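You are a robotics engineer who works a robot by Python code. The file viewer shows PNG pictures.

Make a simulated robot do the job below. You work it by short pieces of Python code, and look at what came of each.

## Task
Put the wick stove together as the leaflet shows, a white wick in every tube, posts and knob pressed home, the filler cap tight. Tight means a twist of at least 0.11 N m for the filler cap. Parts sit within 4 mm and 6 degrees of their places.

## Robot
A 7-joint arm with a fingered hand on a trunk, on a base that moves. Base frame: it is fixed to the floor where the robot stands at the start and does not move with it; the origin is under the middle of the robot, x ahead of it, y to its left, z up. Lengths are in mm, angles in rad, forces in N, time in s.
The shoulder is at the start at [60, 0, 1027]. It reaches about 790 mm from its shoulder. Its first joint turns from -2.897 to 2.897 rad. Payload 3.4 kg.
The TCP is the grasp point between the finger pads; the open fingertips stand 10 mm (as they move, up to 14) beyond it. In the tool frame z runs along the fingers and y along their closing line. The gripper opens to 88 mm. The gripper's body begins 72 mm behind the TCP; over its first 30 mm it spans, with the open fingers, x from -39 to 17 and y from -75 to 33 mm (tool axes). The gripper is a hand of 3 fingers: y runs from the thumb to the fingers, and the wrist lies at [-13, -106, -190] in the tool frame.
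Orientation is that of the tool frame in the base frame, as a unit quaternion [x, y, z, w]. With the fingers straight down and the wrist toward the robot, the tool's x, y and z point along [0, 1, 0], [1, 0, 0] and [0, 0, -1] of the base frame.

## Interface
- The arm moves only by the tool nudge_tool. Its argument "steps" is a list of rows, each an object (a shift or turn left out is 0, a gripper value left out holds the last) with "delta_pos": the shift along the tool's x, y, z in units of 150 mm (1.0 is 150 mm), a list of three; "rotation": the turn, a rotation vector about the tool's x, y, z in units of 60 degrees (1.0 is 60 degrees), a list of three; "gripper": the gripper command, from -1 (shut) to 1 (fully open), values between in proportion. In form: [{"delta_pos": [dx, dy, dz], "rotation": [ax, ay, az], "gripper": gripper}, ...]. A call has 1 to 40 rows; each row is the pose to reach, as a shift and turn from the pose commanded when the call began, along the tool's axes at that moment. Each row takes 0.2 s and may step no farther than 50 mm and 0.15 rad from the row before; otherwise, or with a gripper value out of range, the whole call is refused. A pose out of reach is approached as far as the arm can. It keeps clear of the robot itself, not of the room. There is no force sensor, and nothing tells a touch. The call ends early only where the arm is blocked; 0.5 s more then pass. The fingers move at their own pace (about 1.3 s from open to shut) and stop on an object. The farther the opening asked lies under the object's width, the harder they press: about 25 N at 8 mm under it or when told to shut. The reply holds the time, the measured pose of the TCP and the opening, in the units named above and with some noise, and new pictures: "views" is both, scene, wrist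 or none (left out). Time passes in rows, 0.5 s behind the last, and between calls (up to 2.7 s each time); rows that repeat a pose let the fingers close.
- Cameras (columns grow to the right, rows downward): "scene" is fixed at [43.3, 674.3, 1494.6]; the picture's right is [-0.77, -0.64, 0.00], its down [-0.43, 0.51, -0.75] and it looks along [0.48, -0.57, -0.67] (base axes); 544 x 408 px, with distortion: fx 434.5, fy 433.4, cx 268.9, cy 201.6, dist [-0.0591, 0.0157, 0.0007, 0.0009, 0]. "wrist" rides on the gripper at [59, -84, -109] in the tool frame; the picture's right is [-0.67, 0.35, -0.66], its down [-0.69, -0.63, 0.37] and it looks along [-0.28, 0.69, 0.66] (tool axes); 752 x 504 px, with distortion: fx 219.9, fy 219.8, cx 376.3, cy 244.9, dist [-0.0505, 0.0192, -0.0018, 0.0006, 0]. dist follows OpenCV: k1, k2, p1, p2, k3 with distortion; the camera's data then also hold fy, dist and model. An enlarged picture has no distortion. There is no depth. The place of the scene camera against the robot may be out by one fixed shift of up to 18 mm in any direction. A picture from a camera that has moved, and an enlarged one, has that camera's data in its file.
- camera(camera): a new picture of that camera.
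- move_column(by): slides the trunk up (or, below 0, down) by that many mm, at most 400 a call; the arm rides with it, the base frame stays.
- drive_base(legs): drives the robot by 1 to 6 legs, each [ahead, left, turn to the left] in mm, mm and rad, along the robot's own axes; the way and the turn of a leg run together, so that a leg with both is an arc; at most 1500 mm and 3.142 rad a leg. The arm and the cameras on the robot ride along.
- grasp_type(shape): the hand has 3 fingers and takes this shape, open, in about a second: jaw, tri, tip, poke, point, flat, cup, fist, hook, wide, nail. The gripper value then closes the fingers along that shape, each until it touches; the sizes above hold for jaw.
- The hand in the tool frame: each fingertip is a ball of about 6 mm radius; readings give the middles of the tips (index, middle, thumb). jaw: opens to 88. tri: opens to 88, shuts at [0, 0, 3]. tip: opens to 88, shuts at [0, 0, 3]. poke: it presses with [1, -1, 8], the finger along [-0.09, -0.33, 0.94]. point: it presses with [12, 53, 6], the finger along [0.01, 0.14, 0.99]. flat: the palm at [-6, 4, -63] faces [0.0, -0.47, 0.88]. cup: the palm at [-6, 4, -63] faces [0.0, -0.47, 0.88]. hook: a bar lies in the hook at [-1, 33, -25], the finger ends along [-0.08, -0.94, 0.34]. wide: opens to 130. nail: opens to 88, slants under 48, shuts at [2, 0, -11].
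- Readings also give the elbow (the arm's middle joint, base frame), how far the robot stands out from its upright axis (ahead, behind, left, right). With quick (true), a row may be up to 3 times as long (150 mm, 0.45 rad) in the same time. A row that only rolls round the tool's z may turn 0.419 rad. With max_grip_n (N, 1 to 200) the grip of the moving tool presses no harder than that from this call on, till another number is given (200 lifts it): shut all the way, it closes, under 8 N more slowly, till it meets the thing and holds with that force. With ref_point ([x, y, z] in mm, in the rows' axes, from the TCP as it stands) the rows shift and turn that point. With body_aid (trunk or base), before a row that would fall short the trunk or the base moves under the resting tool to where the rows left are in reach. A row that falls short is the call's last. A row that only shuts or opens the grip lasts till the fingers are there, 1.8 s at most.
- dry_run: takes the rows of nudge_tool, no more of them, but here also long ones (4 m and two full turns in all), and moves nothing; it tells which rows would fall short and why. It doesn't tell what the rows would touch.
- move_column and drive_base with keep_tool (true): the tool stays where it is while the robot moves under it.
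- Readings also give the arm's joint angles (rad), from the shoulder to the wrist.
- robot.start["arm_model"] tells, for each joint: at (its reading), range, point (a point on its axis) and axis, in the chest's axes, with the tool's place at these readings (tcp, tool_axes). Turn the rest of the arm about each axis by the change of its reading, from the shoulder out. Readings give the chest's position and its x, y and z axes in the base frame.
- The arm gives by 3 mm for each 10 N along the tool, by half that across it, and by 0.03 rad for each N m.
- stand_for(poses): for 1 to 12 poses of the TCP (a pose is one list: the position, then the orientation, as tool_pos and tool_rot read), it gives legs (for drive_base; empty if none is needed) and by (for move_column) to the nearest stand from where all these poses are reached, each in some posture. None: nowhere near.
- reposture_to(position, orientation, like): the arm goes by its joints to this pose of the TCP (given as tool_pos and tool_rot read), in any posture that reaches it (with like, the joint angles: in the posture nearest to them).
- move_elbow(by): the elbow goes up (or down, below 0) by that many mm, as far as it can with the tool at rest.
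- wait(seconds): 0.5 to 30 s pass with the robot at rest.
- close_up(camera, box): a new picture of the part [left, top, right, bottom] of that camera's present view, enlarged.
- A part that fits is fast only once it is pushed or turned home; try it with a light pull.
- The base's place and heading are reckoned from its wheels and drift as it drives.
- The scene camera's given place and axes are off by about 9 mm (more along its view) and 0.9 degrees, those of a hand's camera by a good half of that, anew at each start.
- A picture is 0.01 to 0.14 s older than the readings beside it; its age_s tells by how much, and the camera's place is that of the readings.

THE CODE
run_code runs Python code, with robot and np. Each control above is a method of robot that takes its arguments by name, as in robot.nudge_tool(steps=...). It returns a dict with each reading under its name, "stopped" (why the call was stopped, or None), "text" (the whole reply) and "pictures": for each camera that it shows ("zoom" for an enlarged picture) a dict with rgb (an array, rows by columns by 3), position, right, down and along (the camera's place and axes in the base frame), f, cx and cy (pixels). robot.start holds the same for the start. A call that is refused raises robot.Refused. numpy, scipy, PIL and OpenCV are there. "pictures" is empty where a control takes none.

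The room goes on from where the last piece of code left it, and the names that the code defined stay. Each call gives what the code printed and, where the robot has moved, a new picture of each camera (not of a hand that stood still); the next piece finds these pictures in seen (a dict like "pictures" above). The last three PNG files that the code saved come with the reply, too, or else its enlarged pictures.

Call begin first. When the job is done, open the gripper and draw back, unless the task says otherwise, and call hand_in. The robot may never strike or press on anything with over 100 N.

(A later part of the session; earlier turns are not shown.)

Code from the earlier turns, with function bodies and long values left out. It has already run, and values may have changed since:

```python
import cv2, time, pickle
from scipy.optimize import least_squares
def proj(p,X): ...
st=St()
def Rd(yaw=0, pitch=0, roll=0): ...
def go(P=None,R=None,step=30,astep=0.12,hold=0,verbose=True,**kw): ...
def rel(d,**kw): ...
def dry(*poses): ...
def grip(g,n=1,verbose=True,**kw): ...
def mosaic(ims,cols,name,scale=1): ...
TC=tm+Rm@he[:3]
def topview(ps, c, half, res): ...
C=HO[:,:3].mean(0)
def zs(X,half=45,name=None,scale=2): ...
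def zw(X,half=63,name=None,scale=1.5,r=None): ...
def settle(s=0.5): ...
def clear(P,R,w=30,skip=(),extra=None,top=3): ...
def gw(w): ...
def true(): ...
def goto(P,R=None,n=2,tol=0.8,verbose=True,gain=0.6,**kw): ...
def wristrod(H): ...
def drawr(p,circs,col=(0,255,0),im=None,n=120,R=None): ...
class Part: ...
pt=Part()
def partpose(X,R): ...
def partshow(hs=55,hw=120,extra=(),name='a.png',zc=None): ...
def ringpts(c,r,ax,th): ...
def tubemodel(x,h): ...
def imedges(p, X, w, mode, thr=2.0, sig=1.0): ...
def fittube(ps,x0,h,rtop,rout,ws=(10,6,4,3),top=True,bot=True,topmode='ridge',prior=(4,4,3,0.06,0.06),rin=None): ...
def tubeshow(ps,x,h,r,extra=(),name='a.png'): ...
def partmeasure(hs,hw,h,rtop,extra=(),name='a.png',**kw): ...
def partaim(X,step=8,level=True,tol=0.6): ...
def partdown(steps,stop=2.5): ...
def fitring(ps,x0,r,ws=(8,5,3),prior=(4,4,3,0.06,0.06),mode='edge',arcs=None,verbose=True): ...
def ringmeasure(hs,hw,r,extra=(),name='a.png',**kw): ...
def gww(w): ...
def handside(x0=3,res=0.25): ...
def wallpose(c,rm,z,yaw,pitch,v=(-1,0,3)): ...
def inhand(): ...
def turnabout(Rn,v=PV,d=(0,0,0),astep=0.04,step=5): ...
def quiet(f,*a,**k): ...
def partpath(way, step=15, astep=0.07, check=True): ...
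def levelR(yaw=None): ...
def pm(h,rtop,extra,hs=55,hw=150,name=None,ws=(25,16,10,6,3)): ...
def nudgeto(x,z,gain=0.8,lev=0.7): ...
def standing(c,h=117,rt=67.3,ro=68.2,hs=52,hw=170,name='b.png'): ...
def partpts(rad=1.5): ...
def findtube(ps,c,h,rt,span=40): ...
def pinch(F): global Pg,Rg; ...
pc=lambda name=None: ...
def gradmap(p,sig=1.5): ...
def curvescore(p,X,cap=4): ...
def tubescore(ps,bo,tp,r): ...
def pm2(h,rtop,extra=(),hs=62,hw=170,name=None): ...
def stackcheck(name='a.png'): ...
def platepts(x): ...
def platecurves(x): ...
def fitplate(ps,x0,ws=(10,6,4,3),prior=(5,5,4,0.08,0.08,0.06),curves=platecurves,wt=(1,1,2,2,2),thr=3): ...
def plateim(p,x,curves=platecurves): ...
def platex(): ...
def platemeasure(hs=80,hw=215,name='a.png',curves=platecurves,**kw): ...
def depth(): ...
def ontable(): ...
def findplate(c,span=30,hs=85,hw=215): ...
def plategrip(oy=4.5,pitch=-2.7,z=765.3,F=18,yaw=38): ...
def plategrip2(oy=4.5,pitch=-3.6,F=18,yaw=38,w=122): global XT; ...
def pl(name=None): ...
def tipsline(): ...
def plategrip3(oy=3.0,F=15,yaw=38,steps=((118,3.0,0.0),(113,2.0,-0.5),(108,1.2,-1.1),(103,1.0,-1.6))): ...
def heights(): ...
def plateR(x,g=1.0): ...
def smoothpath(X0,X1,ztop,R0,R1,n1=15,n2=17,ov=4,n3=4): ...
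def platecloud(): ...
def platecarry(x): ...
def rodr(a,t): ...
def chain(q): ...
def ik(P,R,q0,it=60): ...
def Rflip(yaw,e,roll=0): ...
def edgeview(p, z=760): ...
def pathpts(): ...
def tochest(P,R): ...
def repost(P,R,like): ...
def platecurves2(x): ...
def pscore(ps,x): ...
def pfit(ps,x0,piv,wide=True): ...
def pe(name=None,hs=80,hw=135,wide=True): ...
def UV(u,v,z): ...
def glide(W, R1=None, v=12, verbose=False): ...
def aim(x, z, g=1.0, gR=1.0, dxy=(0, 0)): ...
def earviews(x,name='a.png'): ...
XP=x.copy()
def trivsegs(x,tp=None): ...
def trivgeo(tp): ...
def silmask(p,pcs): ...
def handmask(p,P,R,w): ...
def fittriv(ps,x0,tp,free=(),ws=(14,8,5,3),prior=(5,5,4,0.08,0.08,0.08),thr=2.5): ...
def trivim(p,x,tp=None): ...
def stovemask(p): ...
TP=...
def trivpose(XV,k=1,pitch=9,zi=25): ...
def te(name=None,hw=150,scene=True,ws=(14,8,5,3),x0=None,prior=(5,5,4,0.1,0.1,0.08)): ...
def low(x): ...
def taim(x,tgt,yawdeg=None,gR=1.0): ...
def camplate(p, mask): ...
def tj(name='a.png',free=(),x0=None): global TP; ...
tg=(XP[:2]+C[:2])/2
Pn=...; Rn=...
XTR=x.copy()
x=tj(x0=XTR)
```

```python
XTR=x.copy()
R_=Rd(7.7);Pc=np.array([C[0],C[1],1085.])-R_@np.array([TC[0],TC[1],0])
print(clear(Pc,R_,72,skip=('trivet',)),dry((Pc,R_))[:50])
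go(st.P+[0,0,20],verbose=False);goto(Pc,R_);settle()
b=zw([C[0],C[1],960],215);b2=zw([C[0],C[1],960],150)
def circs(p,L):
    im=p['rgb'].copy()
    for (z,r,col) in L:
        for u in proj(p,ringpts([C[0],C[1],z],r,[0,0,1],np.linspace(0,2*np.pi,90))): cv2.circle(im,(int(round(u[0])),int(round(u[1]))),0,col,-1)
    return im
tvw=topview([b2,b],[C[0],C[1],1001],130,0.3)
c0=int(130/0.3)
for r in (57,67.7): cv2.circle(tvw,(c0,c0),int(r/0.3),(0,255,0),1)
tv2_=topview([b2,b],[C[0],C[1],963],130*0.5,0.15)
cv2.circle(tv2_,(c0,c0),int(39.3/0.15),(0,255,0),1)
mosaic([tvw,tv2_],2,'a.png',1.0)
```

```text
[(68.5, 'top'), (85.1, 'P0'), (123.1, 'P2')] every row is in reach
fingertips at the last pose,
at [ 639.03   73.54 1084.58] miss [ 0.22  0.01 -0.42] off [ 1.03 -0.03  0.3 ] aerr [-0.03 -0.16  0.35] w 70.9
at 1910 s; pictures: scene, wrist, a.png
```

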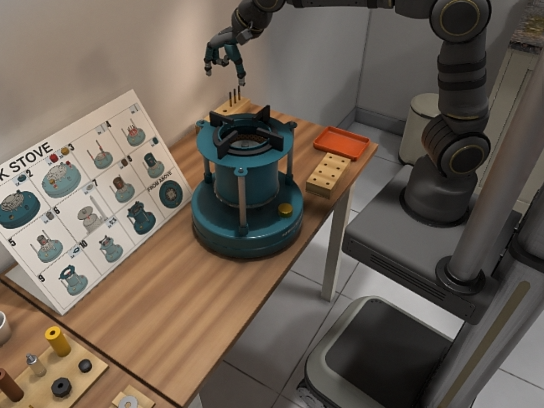

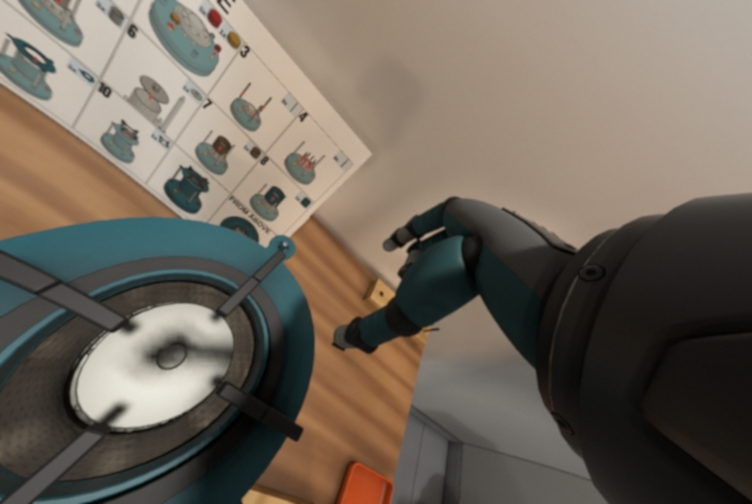

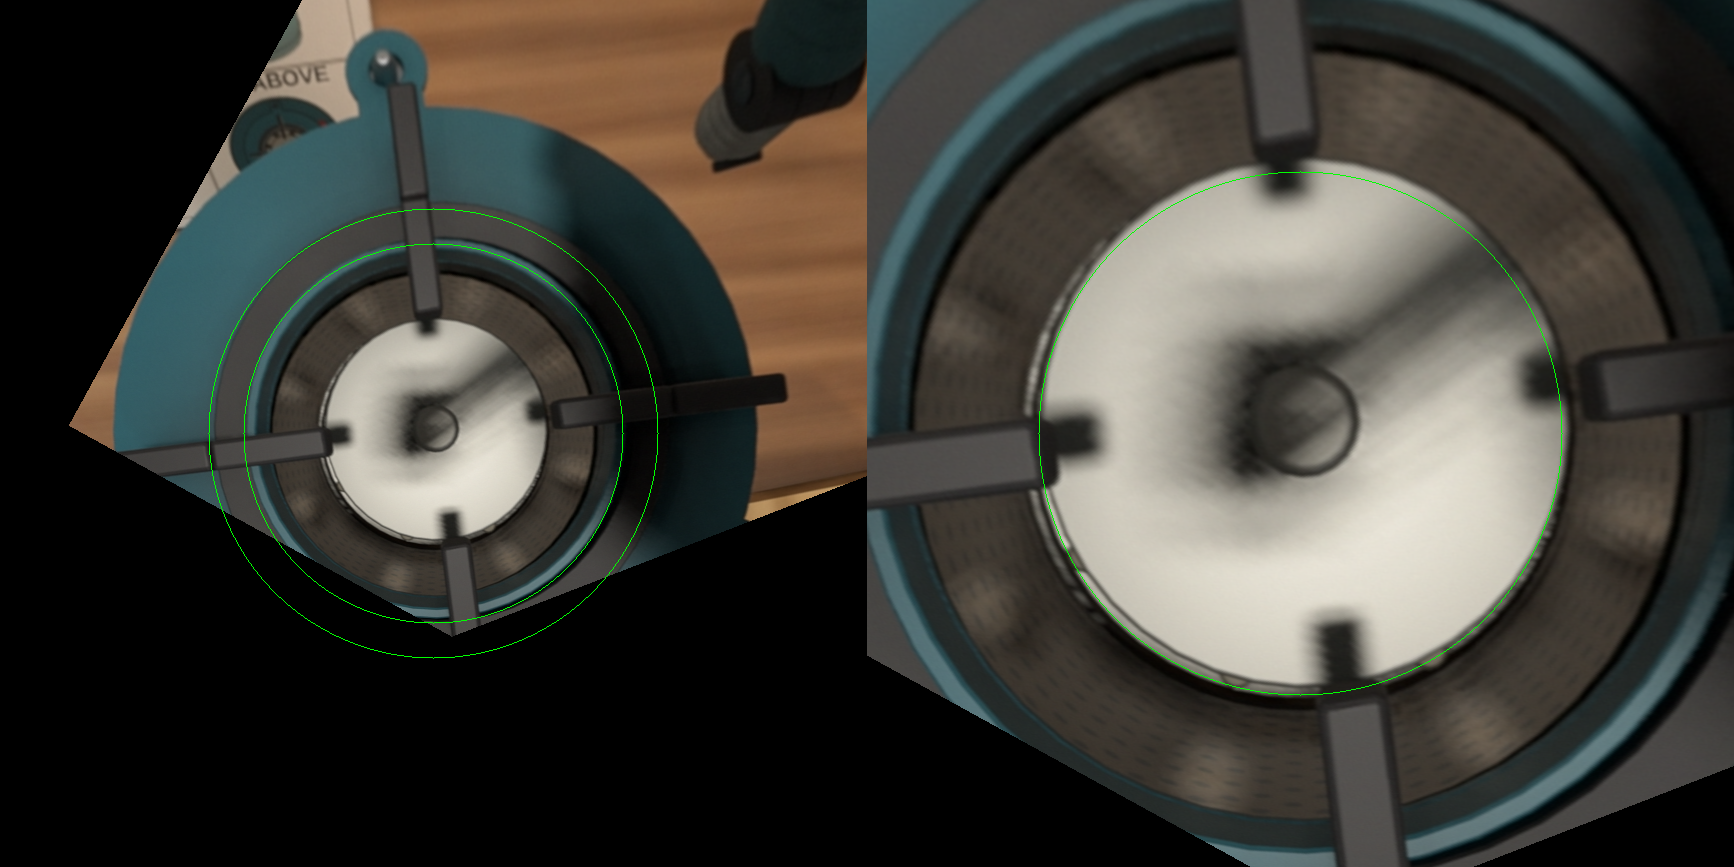

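```python
go([520,-60,1100],Rd(20),verbose=False)
P_=np.array([470,-150,960.]);R_=Rd(35,15)
print(clear(P_,R_,72,skip=('trivet',)),dry(([450,-150,1080],R_),(P_,R_))[:120])
a=zs([C[0],C[1],900],95)
xc=fittube([a],np.array([C[0],C[1],869.5,0,0]),117,67.3,68.2,ws=(6,4,3))
print(xc[:2]-C[:2],xc[2],np.degrees(xc[3:]))
ims=tubeshow([a],xc,117,68.2,name=None);mosaic(ims,1,'a.png',2.0)
```

```text
[(108.5, 'top'), (121.4, 'P2'), (146.1, 'wblock')] every row is in reach
fingertips at the last pose, as now bent (base frame): [[506.0, -125.0, 968.0], [466.0, -162.0, 99
tube [528.2  130.15 879.28] rel C [-13.92   9.84] tilt [ 2.45 -2.33] med [(81, 0.73), (56, 0.42)]
[-13.92   9.84] 879.281515039788 [ 2.45 -2.33]
at 1912 s; pictures: scene, wrist, a.png
```

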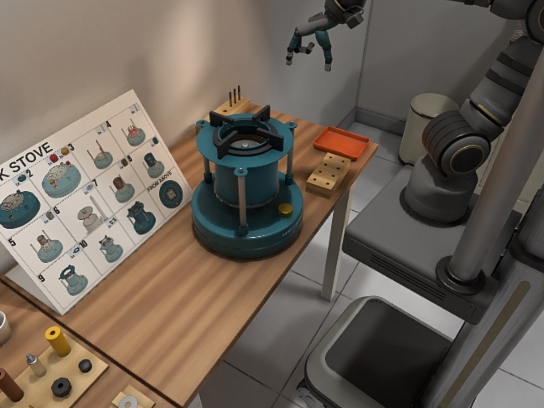

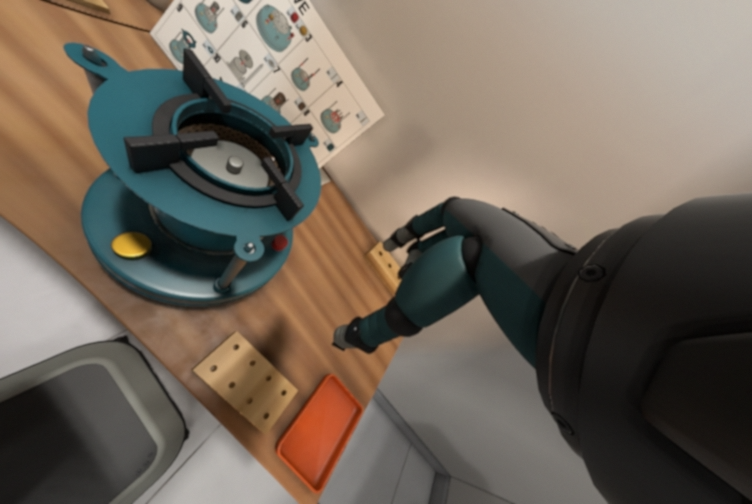

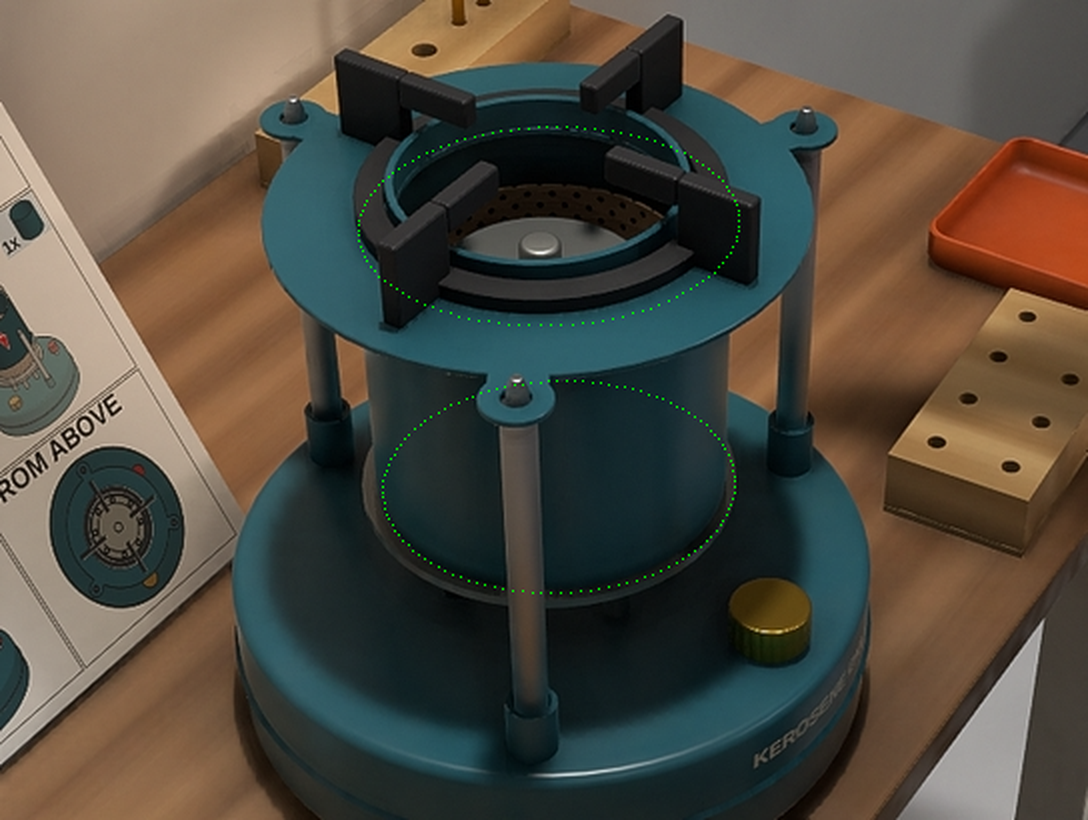

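```python
go([450,-150,1080],R_,verbose=False);go(P_,R_,verbose=False);settle()
b=zw([C[0],C[1],920],150);a=zs([C[0],C[1],910],62)
ims=[]
for p in (a,b):
    im=p['rgb'].copy();d=np.array([C[0],C[1],0])-p['position'];d[2]=0;D=np.linalg.norm(d);d/=D;e=np.array([d[1],-d[0],0]);offs=[]
    for sg in (1,-1):
        s_=68.2/D;X0=np.array([C[0],C[1],0])+68.2*(sg*e*np.sqrt(1-s_*s_)-d*s_)
        X=X0+np.outer(np.linspace(885,915 if p is a else 950,30),[0,0,1]);q,n,ok=imedges(p,X,9,'edge',thr=1.5)
        je=((proj(p,X+e)-proj(p,X))*n).sum(1);offs.append(round(float(np.median((((q-proj(p,X))*n).sum(1)/je)[ok])),1))
        for u in proj(p,X0+np.outer(np.linspace(872,985,40),[0,0,1])): cv2.circle(im,(int(round(u[0])),int(round(u[1]))),0,(0,255,0),-1)
    print('direction',e.round(2),'edge offsets mm',offs)
    im=cv2.resize(im,(int(im.shape[1]*504/im.shape[0]),504));ims.append(np.pad(im,((0,0),(0,760-im.shape[1]),(0,0))))
mosaic(ims,2,'a.png',1.23)
```

```text
direction [-0.73 -0.68  0.  ] edge offsets mm [1.5, 0.0]
direction [ 0.82 -0.57  0.  ] edge offsets mm [2.4, 0.4]
at 1915 s; pictures: scene, wrist, a.png
```

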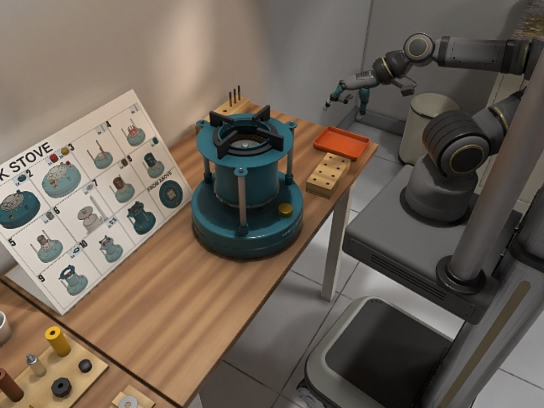

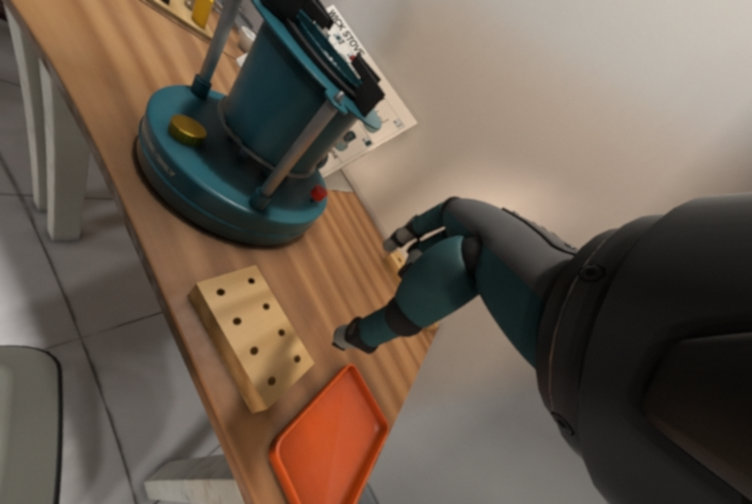

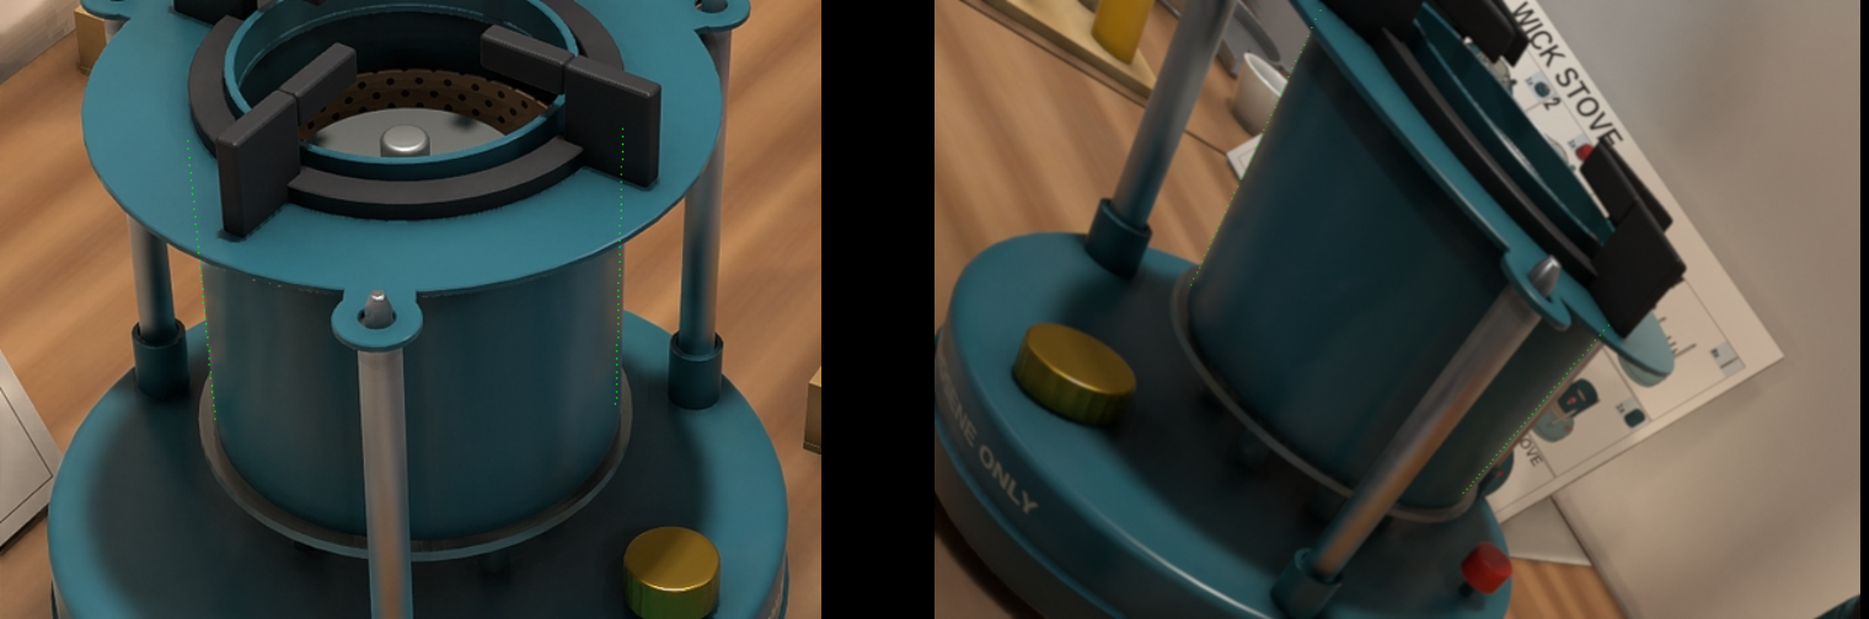

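```python
go([440,-170,1080],Rd(15,5),verbose=False)
st.r=robot.grasp_type(shape='jaw');st.g=1
print(dry(([400,-200,1120],Rd(0)))[:80])
go([400,-200,1120],Rd(0));settle(3)
print(st.r['width'])
a=zs([590,-30,860],150);mosaic([a['rgb']],1,'a.png',2.5)
```

```text
every row is in reach
fingertips at the last pose, as now bent (base frame): [[4
 t 1919.5 P [ 400.79 -201.48 1122.94] dev [ 0.79 -1.48  2.94] aerr [0.16 0.03 0.22] w 88.2 stop None
88.2
at 1923 s; pictures: scene, wrist, a.png
```

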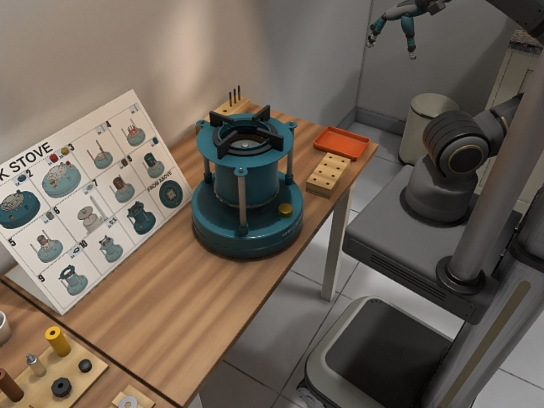

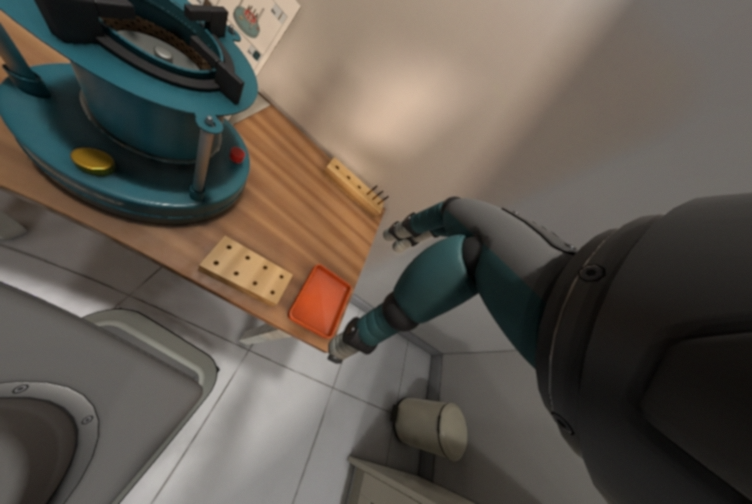

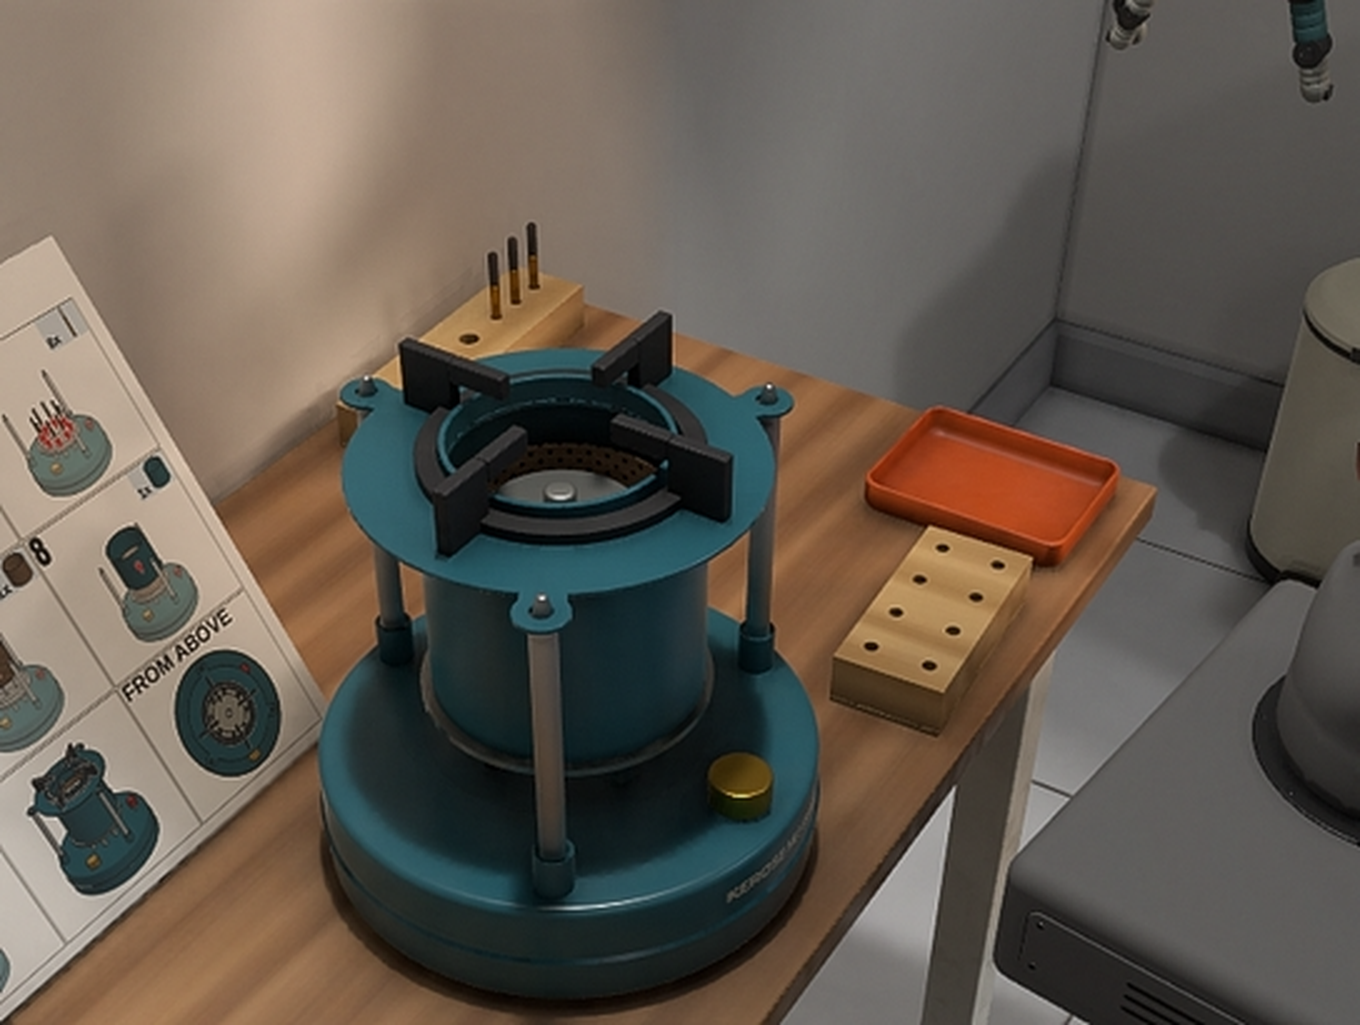

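Request:
hand_in()

```text
Handed in.
```

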